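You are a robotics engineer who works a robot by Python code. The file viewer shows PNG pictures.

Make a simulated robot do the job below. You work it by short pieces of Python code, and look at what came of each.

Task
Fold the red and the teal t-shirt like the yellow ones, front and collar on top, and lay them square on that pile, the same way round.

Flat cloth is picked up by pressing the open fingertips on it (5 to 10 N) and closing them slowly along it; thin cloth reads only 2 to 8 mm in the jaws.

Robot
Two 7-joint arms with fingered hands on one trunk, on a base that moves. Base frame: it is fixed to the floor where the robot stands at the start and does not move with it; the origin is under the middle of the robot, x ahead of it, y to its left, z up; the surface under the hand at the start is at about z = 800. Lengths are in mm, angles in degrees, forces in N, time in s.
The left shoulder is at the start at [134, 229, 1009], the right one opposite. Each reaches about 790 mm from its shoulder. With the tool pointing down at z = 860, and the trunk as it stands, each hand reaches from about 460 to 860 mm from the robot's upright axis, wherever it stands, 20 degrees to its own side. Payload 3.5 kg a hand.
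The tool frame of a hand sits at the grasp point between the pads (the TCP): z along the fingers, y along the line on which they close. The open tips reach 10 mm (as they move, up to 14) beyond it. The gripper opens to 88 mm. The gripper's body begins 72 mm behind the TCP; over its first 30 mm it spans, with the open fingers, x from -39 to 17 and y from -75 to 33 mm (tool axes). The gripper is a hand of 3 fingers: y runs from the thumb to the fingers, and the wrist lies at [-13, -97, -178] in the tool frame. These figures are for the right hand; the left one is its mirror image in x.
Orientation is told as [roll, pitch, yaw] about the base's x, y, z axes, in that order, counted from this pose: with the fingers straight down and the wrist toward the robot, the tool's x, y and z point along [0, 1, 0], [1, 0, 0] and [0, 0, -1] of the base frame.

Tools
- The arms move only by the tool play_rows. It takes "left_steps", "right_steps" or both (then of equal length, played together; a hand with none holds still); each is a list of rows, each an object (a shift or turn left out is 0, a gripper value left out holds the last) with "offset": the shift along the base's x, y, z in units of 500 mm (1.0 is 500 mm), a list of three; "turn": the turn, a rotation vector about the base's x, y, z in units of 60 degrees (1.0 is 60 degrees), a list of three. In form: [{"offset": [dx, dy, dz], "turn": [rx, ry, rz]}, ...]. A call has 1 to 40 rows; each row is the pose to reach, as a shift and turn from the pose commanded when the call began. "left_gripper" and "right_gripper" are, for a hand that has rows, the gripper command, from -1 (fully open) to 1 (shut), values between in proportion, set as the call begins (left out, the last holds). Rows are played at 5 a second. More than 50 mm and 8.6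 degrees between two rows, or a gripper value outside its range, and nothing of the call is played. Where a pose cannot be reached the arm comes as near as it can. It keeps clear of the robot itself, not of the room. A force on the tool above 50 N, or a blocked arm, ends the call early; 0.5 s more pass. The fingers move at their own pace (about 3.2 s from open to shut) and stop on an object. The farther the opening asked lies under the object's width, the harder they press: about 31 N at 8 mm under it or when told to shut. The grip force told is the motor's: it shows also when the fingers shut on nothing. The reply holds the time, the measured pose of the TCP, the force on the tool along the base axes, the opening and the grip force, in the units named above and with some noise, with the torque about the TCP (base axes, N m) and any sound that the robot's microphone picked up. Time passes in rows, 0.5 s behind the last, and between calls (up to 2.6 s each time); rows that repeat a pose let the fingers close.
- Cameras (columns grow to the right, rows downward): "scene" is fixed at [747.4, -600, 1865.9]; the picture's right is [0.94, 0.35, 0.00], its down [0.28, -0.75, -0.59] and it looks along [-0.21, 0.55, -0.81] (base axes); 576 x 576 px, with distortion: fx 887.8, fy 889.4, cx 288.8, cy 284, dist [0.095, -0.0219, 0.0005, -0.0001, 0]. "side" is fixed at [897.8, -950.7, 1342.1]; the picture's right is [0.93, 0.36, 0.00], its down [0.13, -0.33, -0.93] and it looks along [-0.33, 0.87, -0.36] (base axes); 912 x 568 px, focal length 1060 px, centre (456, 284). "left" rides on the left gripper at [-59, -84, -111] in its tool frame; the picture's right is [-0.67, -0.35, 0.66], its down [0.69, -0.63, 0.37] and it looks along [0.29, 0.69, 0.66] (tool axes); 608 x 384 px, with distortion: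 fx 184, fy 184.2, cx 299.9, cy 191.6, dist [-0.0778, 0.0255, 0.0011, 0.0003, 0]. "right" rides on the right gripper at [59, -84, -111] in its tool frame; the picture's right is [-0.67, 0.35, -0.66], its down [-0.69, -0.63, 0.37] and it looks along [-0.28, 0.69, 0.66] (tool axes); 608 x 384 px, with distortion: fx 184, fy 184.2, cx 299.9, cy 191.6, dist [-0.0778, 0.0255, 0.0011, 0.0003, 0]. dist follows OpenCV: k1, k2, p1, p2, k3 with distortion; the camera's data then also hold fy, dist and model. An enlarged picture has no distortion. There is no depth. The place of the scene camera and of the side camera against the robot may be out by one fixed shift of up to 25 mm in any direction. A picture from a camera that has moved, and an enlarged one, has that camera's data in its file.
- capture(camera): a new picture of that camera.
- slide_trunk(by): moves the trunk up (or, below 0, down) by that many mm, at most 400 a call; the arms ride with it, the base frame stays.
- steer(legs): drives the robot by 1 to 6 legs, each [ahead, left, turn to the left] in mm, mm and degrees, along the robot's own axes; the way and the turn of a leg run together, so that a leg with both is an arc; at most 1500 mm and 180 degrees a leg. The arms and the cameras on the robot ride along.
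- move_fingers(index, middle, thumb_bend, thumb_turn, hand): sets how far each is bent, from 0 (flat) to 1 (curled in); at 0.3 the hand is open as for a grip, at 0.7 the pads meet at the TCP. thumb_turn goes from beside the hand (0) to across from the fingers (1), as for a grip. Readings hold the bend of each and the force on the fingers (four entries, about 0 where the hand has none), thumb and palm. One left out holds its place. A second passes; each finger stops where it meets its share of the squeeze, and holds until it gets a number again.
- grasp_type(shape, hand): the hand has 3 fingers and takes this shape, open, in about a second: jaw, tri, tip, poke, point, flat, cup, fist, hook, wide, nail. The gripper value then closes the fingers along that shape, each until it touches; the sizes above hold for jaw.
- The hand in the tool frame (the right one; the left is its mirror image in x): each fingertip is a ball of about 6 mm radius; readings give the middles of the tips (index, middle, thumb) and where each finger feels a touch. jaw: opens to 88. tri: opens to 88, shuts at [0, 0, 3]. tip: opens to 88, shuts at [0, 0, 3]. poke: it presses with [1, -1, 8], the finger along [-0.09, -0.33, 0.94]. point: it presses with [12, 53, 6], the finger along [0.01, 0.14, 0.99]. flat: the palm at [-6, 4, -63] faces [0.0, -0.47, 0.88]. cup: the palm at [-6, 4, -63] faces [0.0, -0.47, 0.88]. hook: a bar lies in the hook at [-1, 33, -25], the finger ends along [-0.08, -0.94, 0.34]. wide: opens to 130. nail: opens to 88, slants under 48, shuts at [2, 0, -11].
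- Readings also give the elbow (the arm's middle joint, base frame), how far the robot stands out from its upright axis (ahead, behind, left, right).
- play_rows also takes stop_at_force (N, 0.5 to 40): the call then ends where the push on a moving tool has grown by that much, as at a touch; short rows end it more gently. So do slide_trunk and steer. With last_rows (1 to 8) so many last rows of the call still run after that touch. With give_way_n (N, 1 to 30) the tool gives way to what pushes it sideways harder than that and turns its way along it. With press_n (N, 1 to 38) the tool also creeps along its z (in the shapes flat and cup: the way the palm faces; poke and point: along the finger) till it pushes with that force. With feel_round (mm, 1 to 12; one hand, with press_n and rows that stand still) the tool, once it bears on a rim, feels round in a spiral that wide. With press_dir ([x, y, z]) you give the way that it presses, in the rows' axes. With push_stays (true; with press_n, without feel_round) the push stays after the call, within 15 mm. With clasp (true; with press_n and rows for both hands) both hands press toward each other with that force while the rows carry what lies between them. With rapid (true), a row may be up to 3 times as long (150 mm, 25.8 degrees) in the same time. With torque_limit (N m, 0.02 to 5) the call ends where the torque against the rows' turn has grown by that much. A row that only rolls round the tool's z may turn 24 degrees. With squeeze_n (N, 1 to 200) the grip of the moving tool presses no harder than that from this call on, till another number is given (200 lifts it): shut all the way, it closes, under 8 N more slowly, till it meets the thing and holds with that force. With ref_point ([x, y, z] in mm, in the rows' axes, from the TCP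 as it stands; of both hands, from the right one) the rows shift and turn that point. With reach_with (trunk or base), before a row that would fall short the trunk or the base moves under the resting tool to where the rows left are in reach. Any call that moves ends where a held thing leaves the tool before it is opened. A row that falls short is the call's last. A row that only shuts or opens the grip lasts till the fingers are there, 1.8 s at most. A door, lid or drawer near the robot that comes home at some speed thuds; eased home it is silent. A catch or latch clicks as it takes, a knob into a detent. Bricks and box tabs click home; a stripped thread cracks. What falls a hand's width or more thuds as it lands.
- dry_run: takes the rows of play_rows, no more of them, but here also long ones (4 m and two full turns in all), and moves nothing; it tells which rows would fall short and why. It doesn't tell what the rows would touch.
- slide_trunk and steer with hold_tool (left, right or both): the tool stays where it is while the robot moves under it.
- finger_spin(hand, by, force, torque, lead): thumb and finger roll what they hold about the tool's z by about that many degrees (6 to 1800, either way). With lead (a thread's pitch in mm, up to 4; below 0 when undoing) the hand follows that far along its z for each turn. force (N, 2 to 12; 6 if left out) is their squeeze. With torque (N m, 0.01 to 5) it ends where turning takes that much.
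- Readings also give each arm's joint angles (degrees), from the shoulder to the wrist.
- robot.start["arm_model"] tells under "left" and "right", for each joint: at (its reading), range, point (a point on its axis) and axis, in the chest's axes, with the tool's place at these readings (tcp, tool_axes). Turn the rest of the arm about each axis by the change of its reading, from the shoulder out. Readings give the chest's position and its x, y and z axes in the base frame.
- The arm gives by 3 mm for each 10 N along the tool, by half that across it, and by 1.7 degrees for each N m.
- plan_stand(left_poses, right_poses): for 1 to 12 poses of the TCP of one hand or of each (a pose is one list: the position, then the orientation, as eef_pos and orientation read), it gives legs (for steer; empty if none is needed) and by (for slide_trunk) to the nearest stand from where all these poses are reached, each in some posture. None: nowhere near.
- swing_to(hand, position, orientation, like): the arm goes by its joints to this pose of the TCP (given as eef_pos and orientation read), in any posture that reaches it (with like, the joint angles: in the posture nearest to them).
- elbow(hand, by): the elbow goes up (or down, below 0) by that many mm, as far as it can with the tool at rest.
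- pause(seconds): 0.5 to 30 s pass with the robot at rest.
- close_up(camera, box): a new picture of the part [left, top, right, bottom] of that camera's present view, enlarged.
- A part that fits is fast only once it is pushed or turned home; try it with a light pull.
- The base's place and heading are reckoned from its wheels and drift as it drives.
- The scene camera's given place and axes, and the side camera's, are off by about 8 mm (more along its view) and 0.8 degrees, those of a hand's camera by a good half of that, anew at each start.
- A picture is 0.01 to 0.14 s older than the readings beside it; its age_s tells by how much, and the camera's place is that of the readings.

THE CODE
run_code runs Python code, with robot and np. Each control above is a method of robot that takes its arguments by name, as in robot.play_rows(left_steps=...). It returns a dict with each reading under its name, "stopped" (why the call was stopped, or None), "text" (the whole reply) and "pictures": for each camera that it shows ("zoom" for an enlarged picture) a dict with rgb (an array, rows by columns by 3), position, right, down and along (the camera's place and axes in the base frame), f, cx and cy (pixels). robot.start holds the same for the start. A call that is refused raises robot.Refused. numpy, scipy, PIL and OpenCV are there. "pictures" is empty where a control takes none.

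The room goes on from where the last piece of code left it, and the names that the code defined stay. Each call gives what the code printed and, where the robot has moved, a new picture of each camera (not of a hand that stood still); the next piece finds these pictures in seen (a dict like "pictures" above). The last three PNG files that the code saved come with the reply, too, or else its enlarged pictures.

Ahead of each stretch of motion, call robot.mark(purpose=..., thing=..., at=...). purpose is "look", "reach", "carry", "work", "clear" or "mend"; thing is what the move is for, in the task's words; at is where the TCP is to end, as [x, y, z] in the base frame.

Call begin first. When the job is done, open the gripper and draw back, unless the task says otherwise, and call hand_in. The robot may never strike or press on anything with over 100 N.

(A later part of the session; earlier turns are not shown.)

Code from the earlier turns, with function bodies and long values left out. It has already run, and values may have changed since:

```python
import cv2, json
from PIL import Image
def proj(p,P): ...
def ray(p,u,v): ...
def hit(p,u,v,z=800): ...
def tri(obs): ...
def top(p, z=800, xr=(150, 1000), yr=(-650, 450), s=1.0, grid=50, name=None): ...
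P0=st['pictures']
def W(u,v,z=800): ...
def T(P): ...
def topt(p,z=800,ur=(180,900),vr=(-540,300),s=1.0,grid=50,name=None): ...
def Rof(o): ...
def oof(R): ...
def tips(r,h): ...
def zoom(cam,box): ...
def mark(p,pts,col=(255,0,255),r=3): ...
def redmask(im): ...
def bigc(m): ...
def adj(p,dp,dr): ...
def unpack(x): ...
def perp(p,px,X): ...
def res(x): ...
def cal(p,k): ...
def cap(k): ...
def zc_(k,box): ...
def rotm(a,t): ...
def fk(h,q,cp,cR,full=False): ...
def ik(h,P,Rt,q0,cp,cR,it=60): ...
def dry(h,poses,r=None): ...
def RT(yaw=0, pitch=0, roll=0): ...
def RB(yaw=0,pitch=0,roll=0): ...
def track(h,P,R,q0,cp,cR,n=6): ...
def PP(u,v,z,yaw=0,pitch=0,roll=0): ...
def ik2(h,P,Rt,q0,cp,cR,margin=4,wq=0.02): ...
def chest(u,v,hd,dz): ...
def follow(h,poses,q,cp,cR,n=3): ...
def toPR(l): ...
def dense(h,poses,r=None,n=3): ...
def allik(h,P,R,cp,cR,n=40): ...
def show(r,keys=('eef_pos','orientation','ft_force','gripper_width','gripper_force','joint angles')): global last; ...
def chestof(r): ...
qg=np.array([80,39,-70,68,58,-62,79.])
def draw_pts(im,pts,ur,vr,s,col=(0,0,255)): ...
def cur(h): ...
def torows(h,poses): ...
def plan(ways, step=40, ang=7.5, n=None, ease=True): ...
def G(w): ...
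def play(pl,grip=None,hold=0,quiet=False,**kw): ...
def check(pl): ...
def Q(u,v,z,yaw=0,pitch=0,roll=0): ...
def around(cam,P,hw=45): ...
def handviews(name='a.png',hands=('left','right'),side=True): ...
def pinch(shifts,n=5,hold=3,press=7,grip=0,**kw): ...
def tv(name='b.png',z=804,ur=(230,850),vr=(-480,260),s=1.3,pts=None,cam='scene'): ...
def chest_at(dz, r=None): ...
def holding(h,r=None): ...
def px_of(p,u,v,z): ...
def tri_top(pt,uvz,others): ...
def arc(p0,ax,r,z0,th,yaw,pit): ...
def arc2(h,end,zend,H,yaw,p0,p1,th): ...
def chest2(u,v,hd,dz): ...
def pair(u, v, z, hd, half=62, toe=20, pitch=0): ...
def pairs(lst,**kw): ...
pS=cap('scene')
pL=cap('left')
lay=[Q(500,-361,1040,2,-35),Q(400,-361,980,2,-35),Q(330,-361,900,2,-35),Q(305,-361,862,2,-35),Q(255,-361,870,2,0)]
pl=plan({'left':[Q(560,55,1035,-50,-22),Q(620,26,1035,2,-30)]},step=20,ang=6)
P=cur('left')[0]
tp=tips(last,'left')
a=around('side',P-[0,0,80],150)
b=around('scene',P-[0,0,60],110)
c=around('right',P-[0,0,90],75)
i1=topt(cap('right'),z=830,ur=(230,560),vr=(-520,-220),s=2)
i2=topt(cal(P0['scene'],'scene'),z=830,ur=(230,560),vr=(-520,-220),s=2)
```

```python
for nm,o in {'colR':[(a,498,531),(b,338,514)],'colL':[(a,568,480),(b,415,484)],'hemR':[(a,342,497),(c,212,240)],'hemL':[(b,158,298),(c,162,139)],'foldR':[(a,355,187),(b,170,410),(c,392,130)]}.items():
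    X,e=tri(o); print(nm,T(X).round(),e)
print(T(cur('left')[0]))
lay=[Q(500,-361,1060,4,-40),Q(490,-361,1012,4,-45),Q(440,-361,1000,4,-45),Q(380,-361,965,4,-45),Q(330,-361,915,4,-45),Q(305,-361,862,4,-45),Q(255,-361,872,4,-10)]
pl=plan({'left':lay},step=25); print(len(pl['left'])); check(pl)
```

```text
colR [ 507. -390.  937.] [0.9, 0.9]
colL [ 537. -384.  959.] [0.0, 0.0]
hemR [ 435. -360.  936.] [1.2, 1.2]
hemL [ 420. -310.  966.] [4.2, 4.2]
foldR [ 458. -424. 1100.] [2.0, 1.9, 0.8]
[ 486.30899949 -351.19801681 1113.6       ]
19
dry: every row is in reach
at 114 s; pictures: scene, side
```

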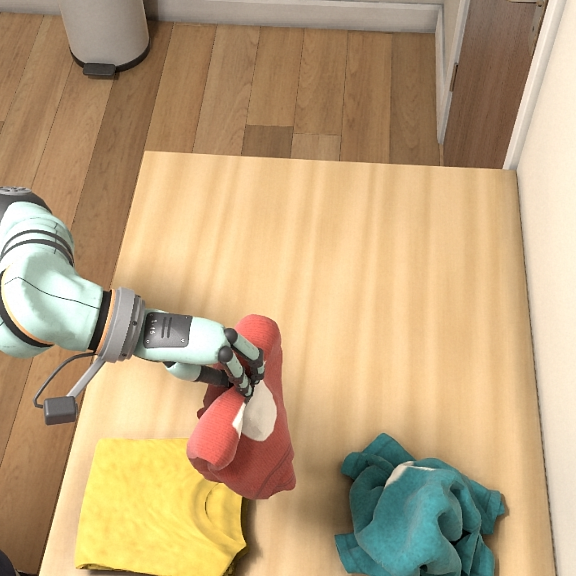

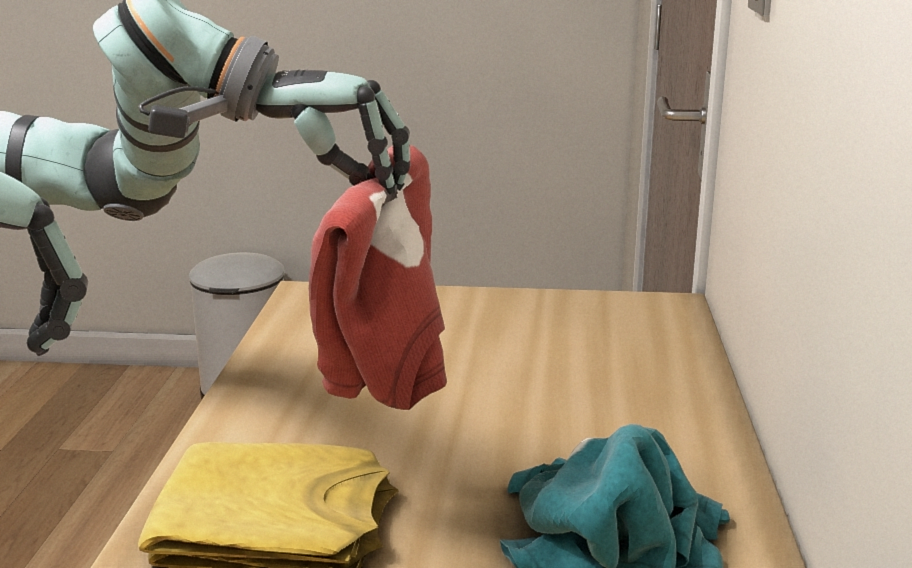

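```python
pl=plan({'left':[Q(508,-358,1060,4,-38),Q(503,-359,1012,4,-42),Q(460,-359,1004,4,-45),Q(400,-359,992,4,-45),Q(350,-359,960,4,-45)]},step=20)
if check(pl): r=play(pl)
print(holding('left'))
a=around('side',W(390,-361,890),125); b=around('scene',W(390,-361,880),115); c=around('right',W(390,-361,880),75)
Image.fromarray(np.hstack([a['rgb'],b['rgb'][:568]])).save('a.png'); Image.fromarray(c['rgb']).save('b.png')
```

```text
dry: every row is in reach
stopped: None clock 117.7 base [-72.9, -453.9, 15.7]
left uvz [348.8, -361.6, 961.1] orientation=[0.0, -45.0, 19.8] ft_force=[0.1, 0.9, -0.8] gripper_width=0.0 gripper_force=30.9 joint angles=[52.1, 26.4, -49.2, 123.5, 10.4, -113.9, 100.7]
right uvz [317.7, -635.5, 1103.6] orientation=[0.0, -0.3, 36.2] ft_force=[0.6, -1.7, 0.8] gripper_width=22.1 gripper_force=0.2 joint angles=[94.2, 82.5, -51.9, 113.3, 116.5, -91.0, 63.4]
  > left joints allow a turn about the tool's z of: [360.0, -60.0]
14.1
at 120 s; pictures: scene, left, side, a.png, b.png
```

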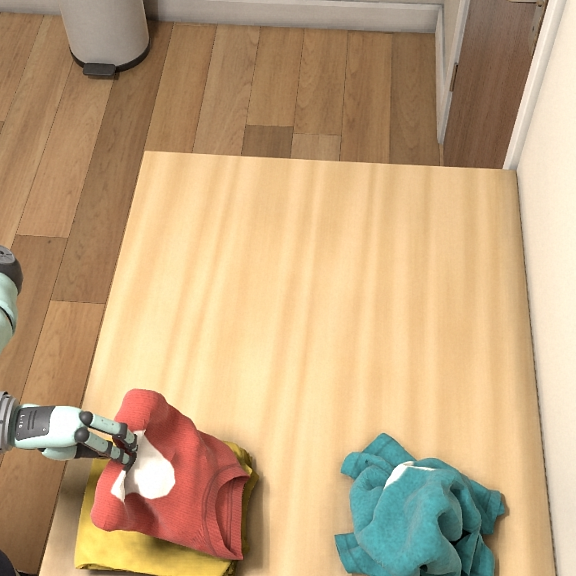

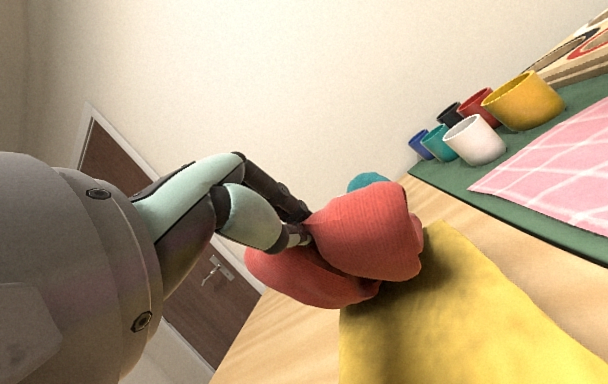

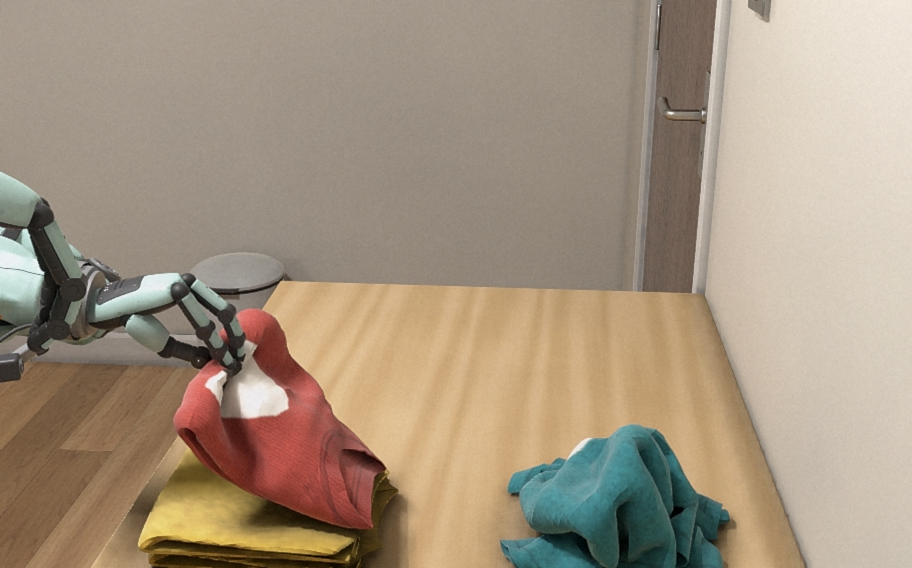

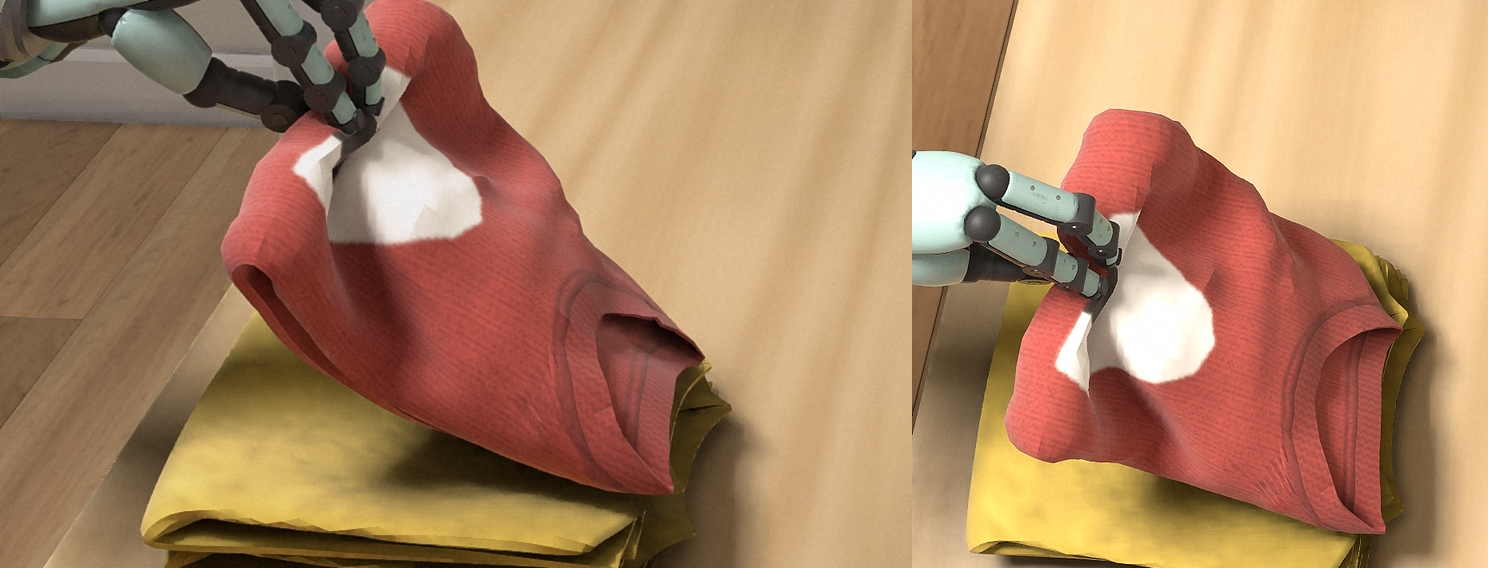

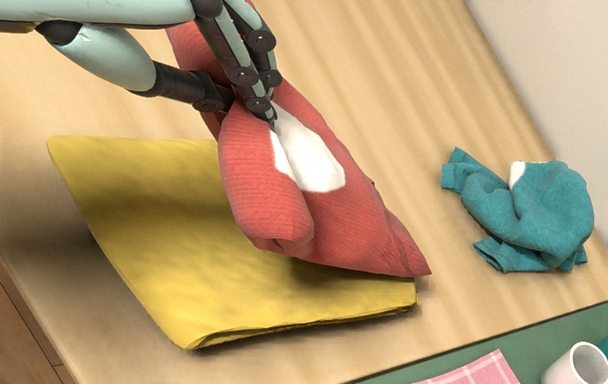

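```python
for nm,o in {'colL':[(a,703,357),(b,490,327)],'colR':[(a,674,491),(b,473,533),(c,431,274)],'foldR':[(a,240,266),(b,125,455),(c,262,245)],'neck':[(a,597,345),(b,404,410)]}.items():
    X,e=tri(o); print(nm,T(X).round(),e)
print(last['left_elbow'],last['chest position'])
topt(b,z=845,ur=(230,560),vr=(-520,-220),s=2.5,name='c.png')
```

```text
colL [ 477. -325.  843.] [0.0, 0.0]
colR [ 479. -422.  843.] [2.5, 2.5, 2.3]
foldR [ 331. -428.  927.] [4.7, 6.5, 5.7]
neck [ 447. -385.  881.] [0.5, 0.5]
[130.0, -70.0, 905.0] [-42.9, -445.5, 1106.2]
at 120 s; pictures: c.png
```

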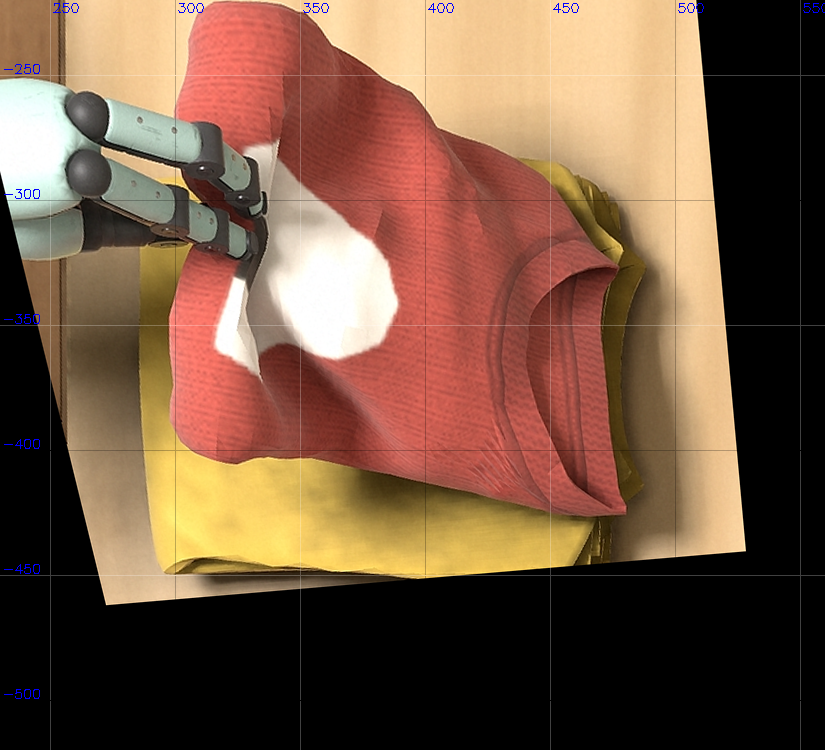

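```python
pl=plan({'left':[Q(322,-360,918,5,-43),Q(306,-360,880,6,-40),Q(303,-360,860,6,-38)]},step=16)
if check(pl): r=play(pl)
def pileviews():
    global a,b,c
    a=around('side',W(385,-361,860),105); b=around('scene',W(385,-350,850),105); c=around('right',W(385,-361,850),70)
    Image.fromarray(np.vstack([a['rgb'],cv2.resize(c['rgb'],(912,576))])).save('a.png')
    topt(b,z=858,ur=(230,530),vr=(-490,-230),s=3,name='c.png')
print(holding('left')); pileviews()
```

```text
dry: every row is in reach
stopped: None clock 125.4 base [-72.9, -453.9, 15.7]
left uvz [302.0, -359.3, 862.0] orientation=[0.3, -38.4, 21.5] ft_force=[1.1, 0.5, 4.7] gripper_width=0.0 gripper_force=31.0 joint angles=[41.0, 25.3, -57.0, 122.2, 3.0, -114.0, 107.1]
right uvz [316.9, -635.2, 1104.0] orientation=[0.0, -0.3, 36.2] ft_force=[0.6, -1.7, 1.3] gripper_width=22.1 gripper_force=0.0 joint angles=[94.1, 82.4, -52.0, 113.3, 116.4, -91.0, 63.4]
  > left joints allow a turn about the tool's z of: [130.0, -50.0]
14.1
at 127 s; pictures: scene, left, side, a.png, c.png
```

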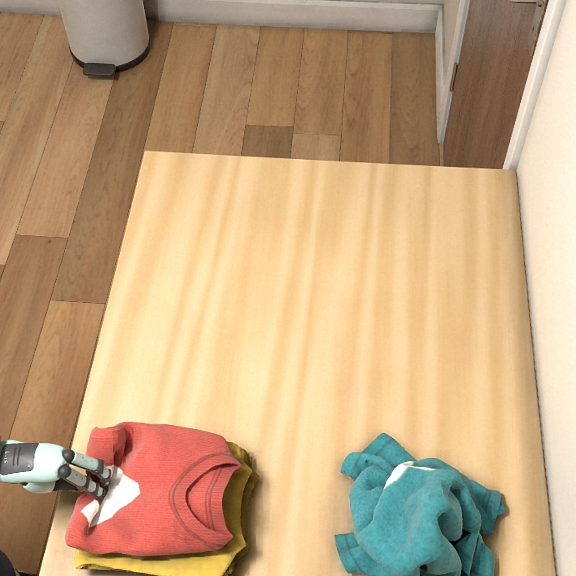

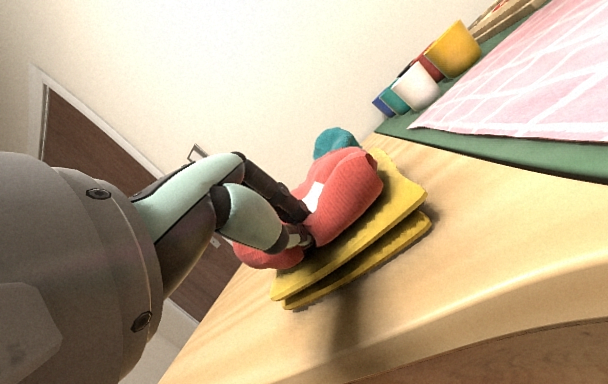

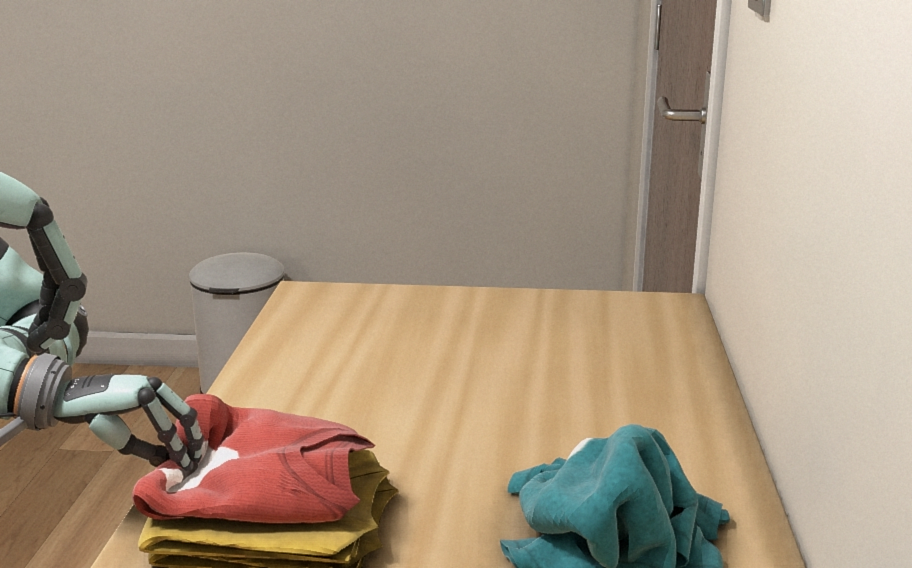

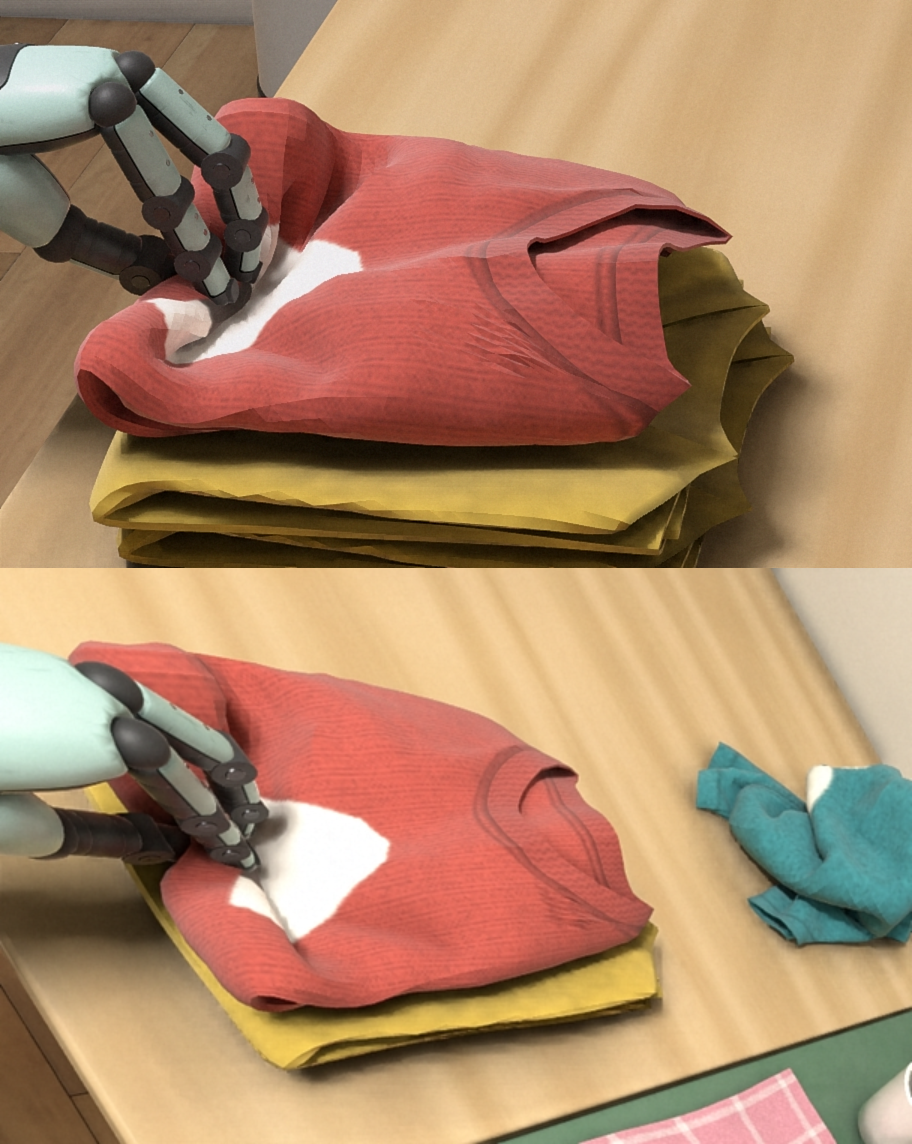

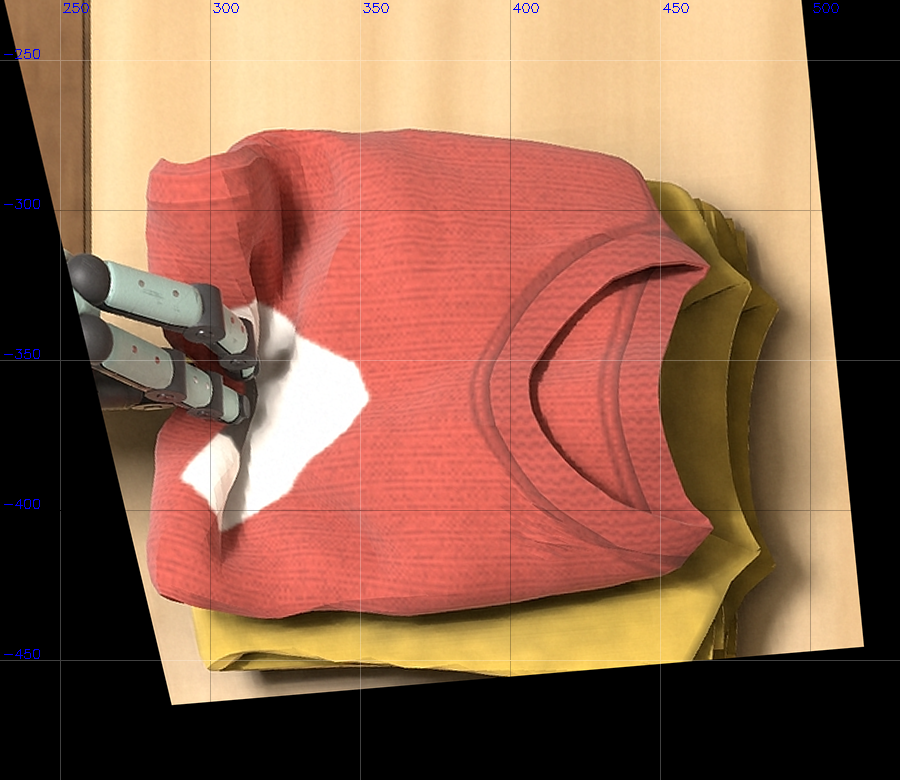

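```python
pl={'left':[Q(304,-360,866,5,-39),Q(309,-362,867,4,-40),Q(313,-363,866,4,-40),Q(314,-363,863,4,-40)]}
r=play(pl)
robot.mark(purpose='clear',thing='folded red t-shirt',at=W(275,-361,930).tolist())
pl={'left':[Q(313,-363,863,4,-39),Q(310,-363,864,4,-37),Q(305,-363,866,4,-34),Q(298,-363,870,4,-31),Q(290,-363,877,4,-28),Q(283,-363,888,4,-26),Q(279,-363,905,4,-24),Q(280,-361,930,4,-22)]}
if check(pl): r=play(pl,{'left':32})
pileviews()
```

```text
stopped: None clock 127.8 base [-72.9, -454.0, 15.7]
left uvz [314.0, -363.5, 862.3] orientation=[0.0, -39.7, 19.7] ft_force=[-1.2, -0.1, 2.8] gripper_width=0.0 gripper_force=31.2 joint angles=[42.9, 27.0, -57.9, 120.6, 2.0, -109.5, 107.2]
right uvz [316.9, -635.1, 1104.1] orientation=[0.0, -0.3, 36.2] ft_force=[0.6, -1.6, 1.2] gripper_width=22.1 gripper_force=0.0 joint angles=[94.1, 82.4, -52.0, 113.2, 116.4, -91.0, 63.3]
  > left joints allow a turn about the tool's z of: [130.0, -60.0]
dry: every row is in reach
stopped: None clock 129.8 base [-72.9, -453.9, 15.7]
left uvz [280.4, -361.4, 928.5] orientation=[-0.3, -22.1, 19.8] ft_force=[-0.5, -0.3, -0.6] gripper_width=31.6 gripper_force=0.0 joint angles=[41.1, 9.5, -35.8, 130.8, 31.4, -137.9, 93.5]
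right uvz [317.5, -635.9, 1103.6] orientation=[0.0, -0.3, 36.2] ft_force=[0.5, -1.3, 1.6] gripper_width=22.1 gripper_force=0.1 joint angles=[94.2, 82.5, -52.0, 113.3, 116.5, -91.0, 63.4]
  > left joints allow a turn about the tool's z of: [340.0, -30.0]
at 130 s; pictures: scene, left, side, a.png, c.png
```

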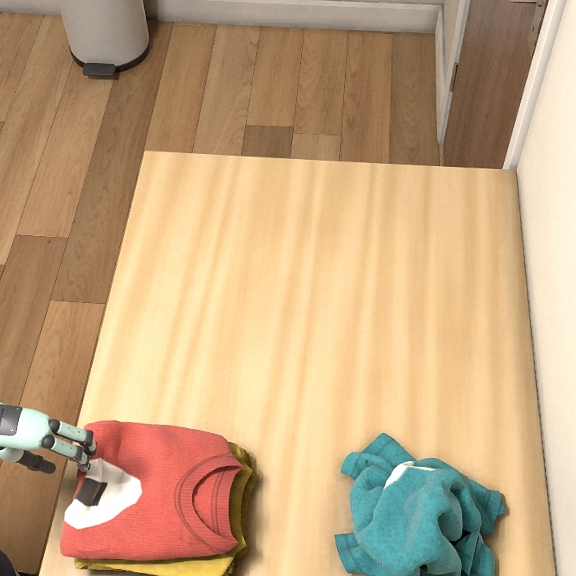

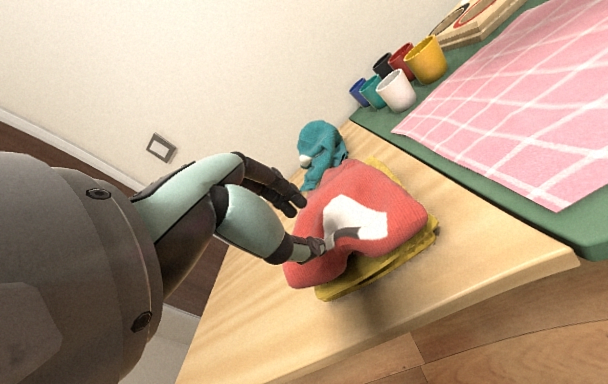

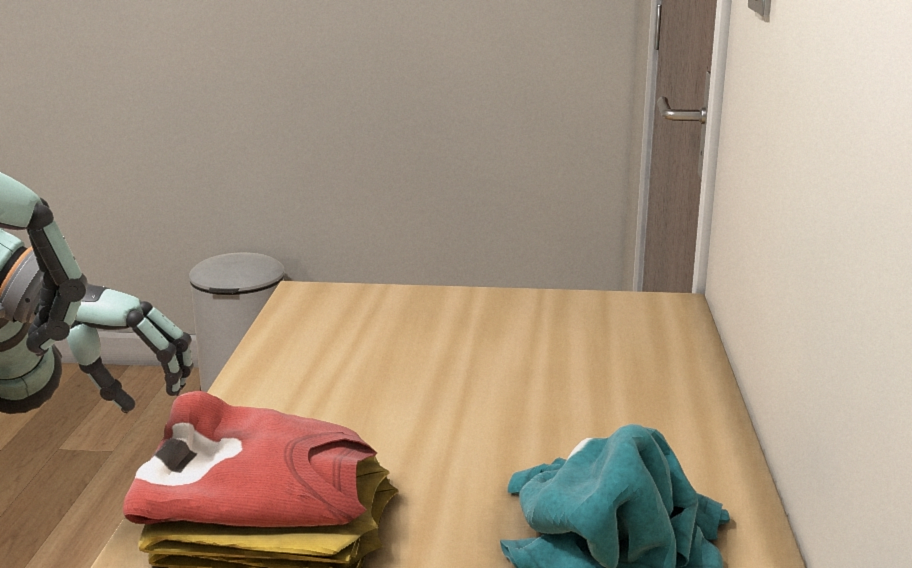

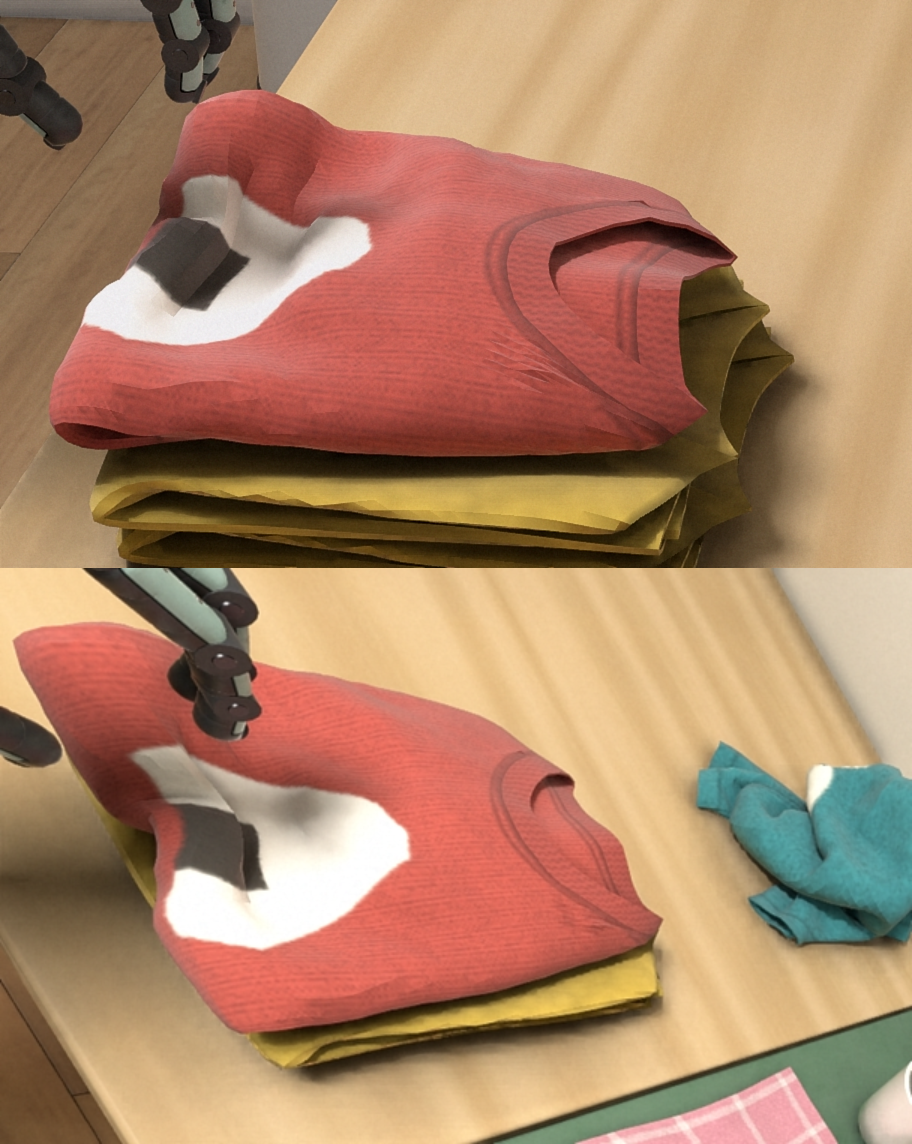

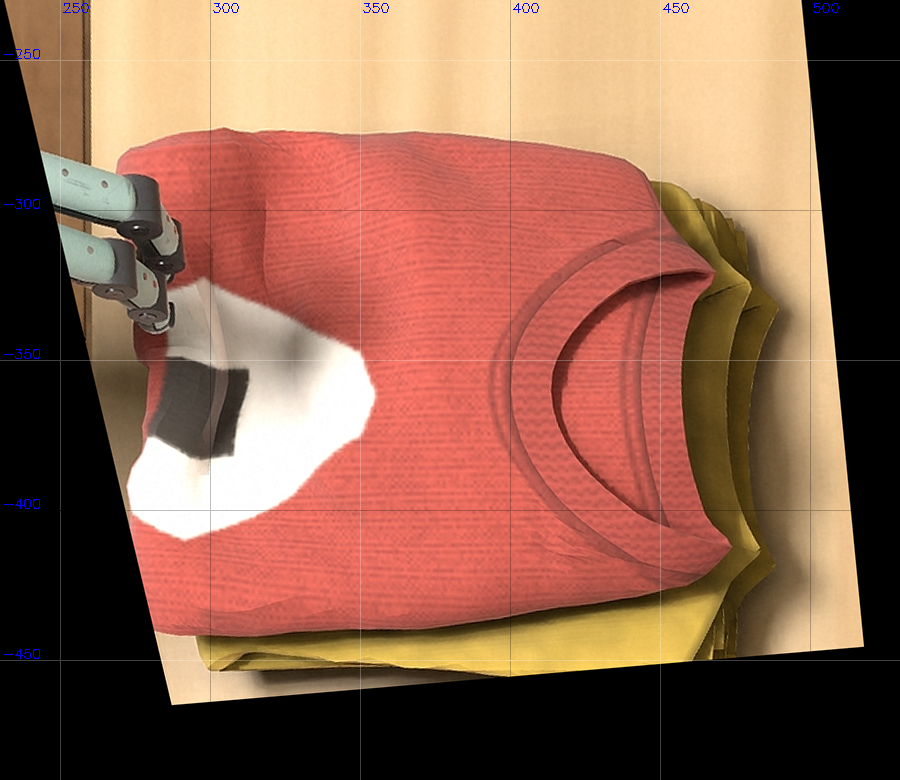

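```python
def palm(h,u,v,z,yaw,pitch=-28):
    R=RT(yaw,pitch); o=np.array([6 if h=='left' else -6,4,-63.]); return (W(u,v,z)-R@o,R)
pl=plan({'left':[palm('left',296,-300,965,-45),palm('left',298,-290,905,-80)]})
full={'left':pl['left']+[palm('left',298,-290,850,-80)]}
if check(full):
    robot.mark(purpose='work',thing='folded red t-shirt, pat flat',at=palm('left',298,-290,855,-80)[0].tolist())
    r=robot.grasp_type(shape='flat',hand='left'); show(r); print(r['left_fingertips'])
    r=play(pl); print([T(t).round() for t in tips(r,'left')],T(r['left_elbow']))
    pileviews()
```

```text
dry: every row is in reach
stopped: None clock 130.7 base [-72.9, -453.9, 15.7]
left uvz [280.3, -361.3, 928.7] orientation=[-0.2, -22.0, 19.7] ft_force=[-0.4, 0.0, -0.3] gripper_width=80.6 gripper_force=0.0 joint angles=[41.1, 9.3, -35.7, 130.8, 31.5, -138.1, 93.4]
right uvz [317.5, -635.6, 1103.7] orientation=[0.0, -0.3, 36.2] ft_force=[0.5, -1.2, 1.5] gripper_width=22.1 gripper_force=0.1 joint angles=[94.2, 82.5, -51.9, 113.3, 116.5, -91.0, 63.4]
[[-10.0, 76.3, -16.1], [9.3, 82.7, -10.3], [-38.9, 44.5, -39.2]]
stopped: None clock 133.8 base [-72.9, -453.9, 15.7]
left uvz [296.6, -316.1, 847.8] orientation=[0.0, -28.2, -64.1] ft_force=[0.8, -2.1, -1.2] gripper_width=80.6 gripper_force=0.2 joint angles=[44.5, 56.1, -40.3, 102.3, 126.6, -49.7, -44.8]
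right uvz [317.5, -634.6, 1103.9] orientation=[-0.1, -0.3, 36.2] ft_force=[0.3, -1.9, 1.2] gripper_width=22.1 gripper_force=0.1 joint angles=[94.1, 82.5, -51.9, 113.4, 116.4, -91.0, 63.4]
  > left joints allow a turn about the tool's z of: [210.0, -20.0]
[array([ 297., -377.,  904.]), array([ 318., -384.,  905.]), array([ 267., -344.,  904.])] [ 55.02203657  36.4717081  968.        ]
at 134 s; pictures: scene, left, side, a.png, c.png
```

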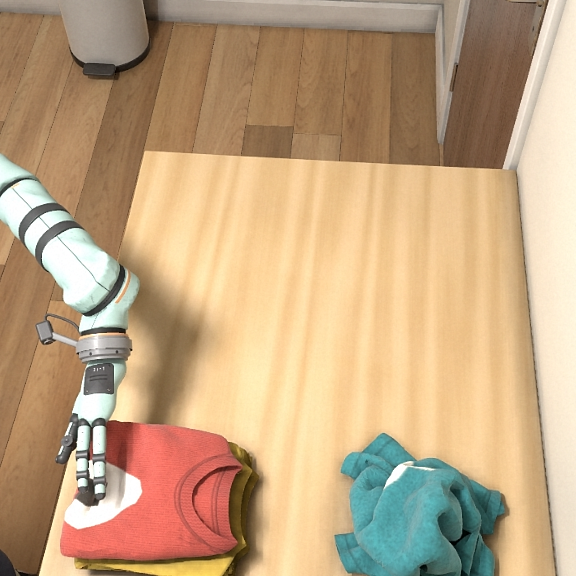

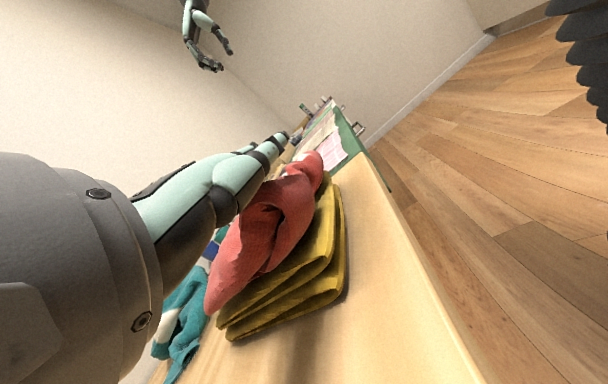

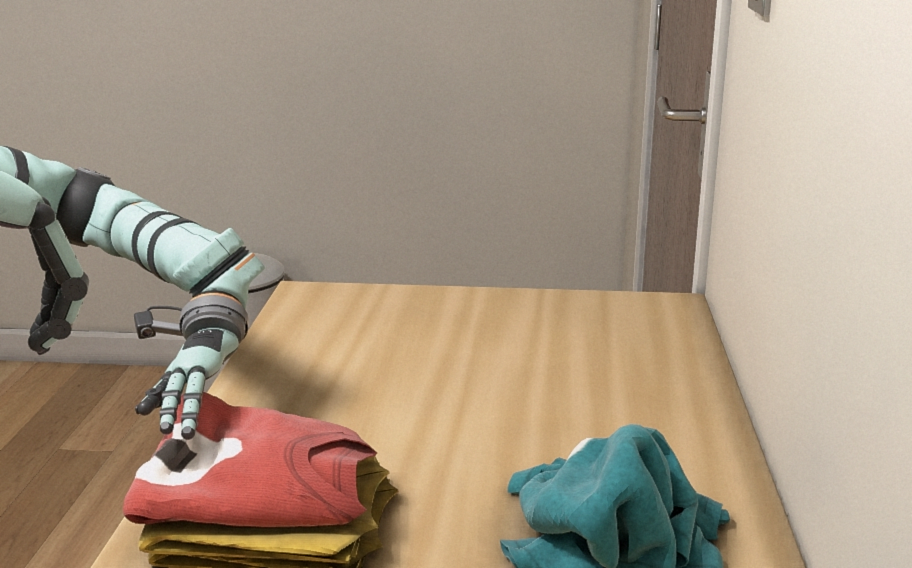

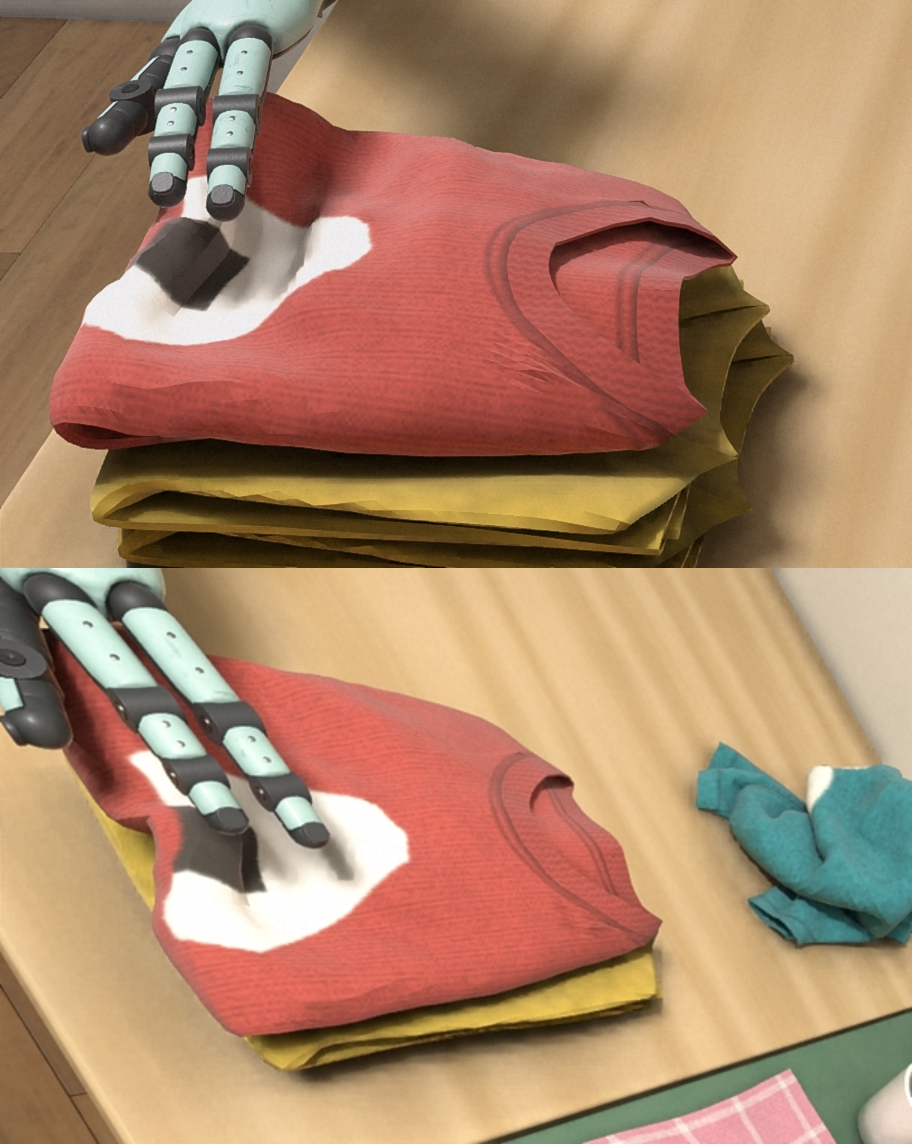

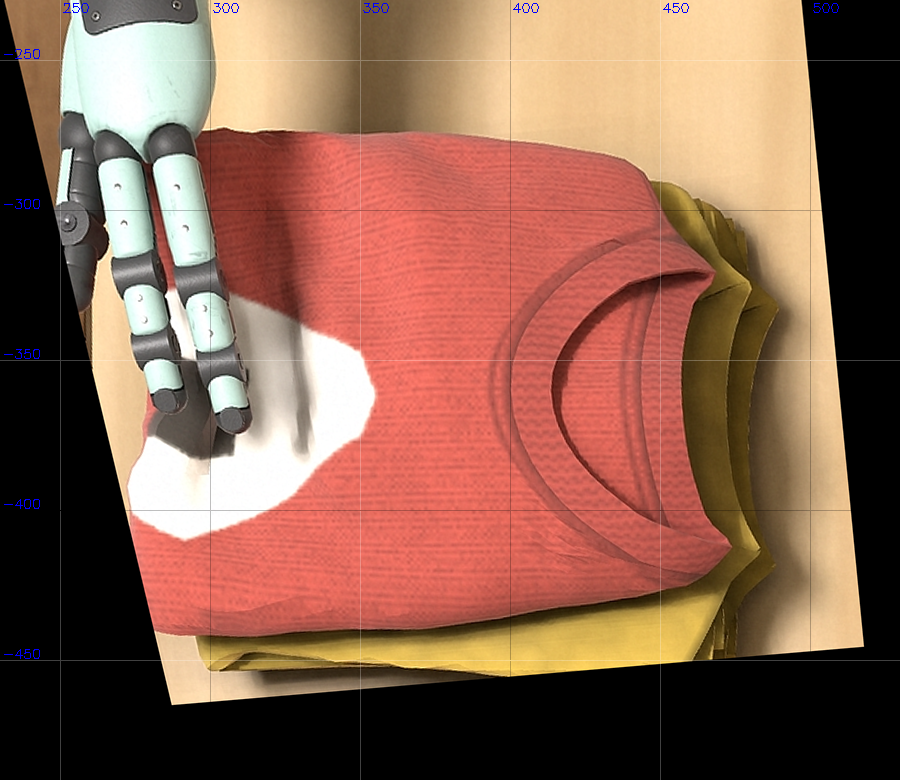

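```python
pl=plan({'left':[palm('left',298,-294,846,-80)]},n=6,ease=False)
r=play(pl,stop_at_force=12,hold=2); print([T(t).round() for t in tips(r,'left')])
a0=around('side',W(385,-361,860),105)
pl=plan({'left':[palm('left',300,-294,890,-80),palm('left',330,-292,915,-80),palm('left',395,-300,915,-80)]},step=25)
if check(pl): r=play(pl)
pileviews(); Image.fromarray(a0['rgb']).save('b.png')
```

```text
stopped: None clock 137.1 base [-72.9, -453.9, 15.7]
left uvz [296.3, -320.3, 792.9] orientation=[0.0, -28.7, -64.4] ft_force=[-1.0, -1.3, 10.0] gripper_width=0.0 gripper_force=0.0 joint angles=[40.3, 49.7, -40.3, 95.3, 126.2, -50.8, -53.2]
right uvz [316.9, -634.6, 1104.0] orientation=[-0.1, -0.3, 36.2] ft_force=[0.4, -1.9, 1.1] gripper_width=22.1 gripper_force=0.0 joint angles=[94.0, 82.4, -52.0, 113.2, 116.3, -90.9, 63.3]
  > left joints allow a turn about the tool's z of: [210.0, -20.0]
[array([ 297., -383.,  853.]), array([ 318., -388.,  853.]), array([ 267., -348.,  851.])]
dry: every row is in reach
stopped: None clock 138.9 base [-72.9, -453.9, 15.7]
left uvz [394.1, -328.0, 853.2] orientation=[-0.2, -27.2, -64.5] ft_force=[0.6, -1.2, -1.4] gripper_width=80.6 gripper_force=0.0 joint angles=[58.4, 43.9, -41.4, 74.7, 134.3, -63.2, -49.6]
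right uvz [317.9, -635.2, 1103.7] orientation=[0.0, -0.3, 36.2] ft_force=[0.0, -1.5, 1.4] gripper_width=22.1 gripper_force=0.0 joint angles=[94.1, 82.6, -51.9, 113.5, 116.4, -91.0, 63.5]
  > left joints allow a turn about the tool's z of: [200.0, -30.0]
at 139 s; pictures: scene, left, side, a.png, c.png, b.png
```

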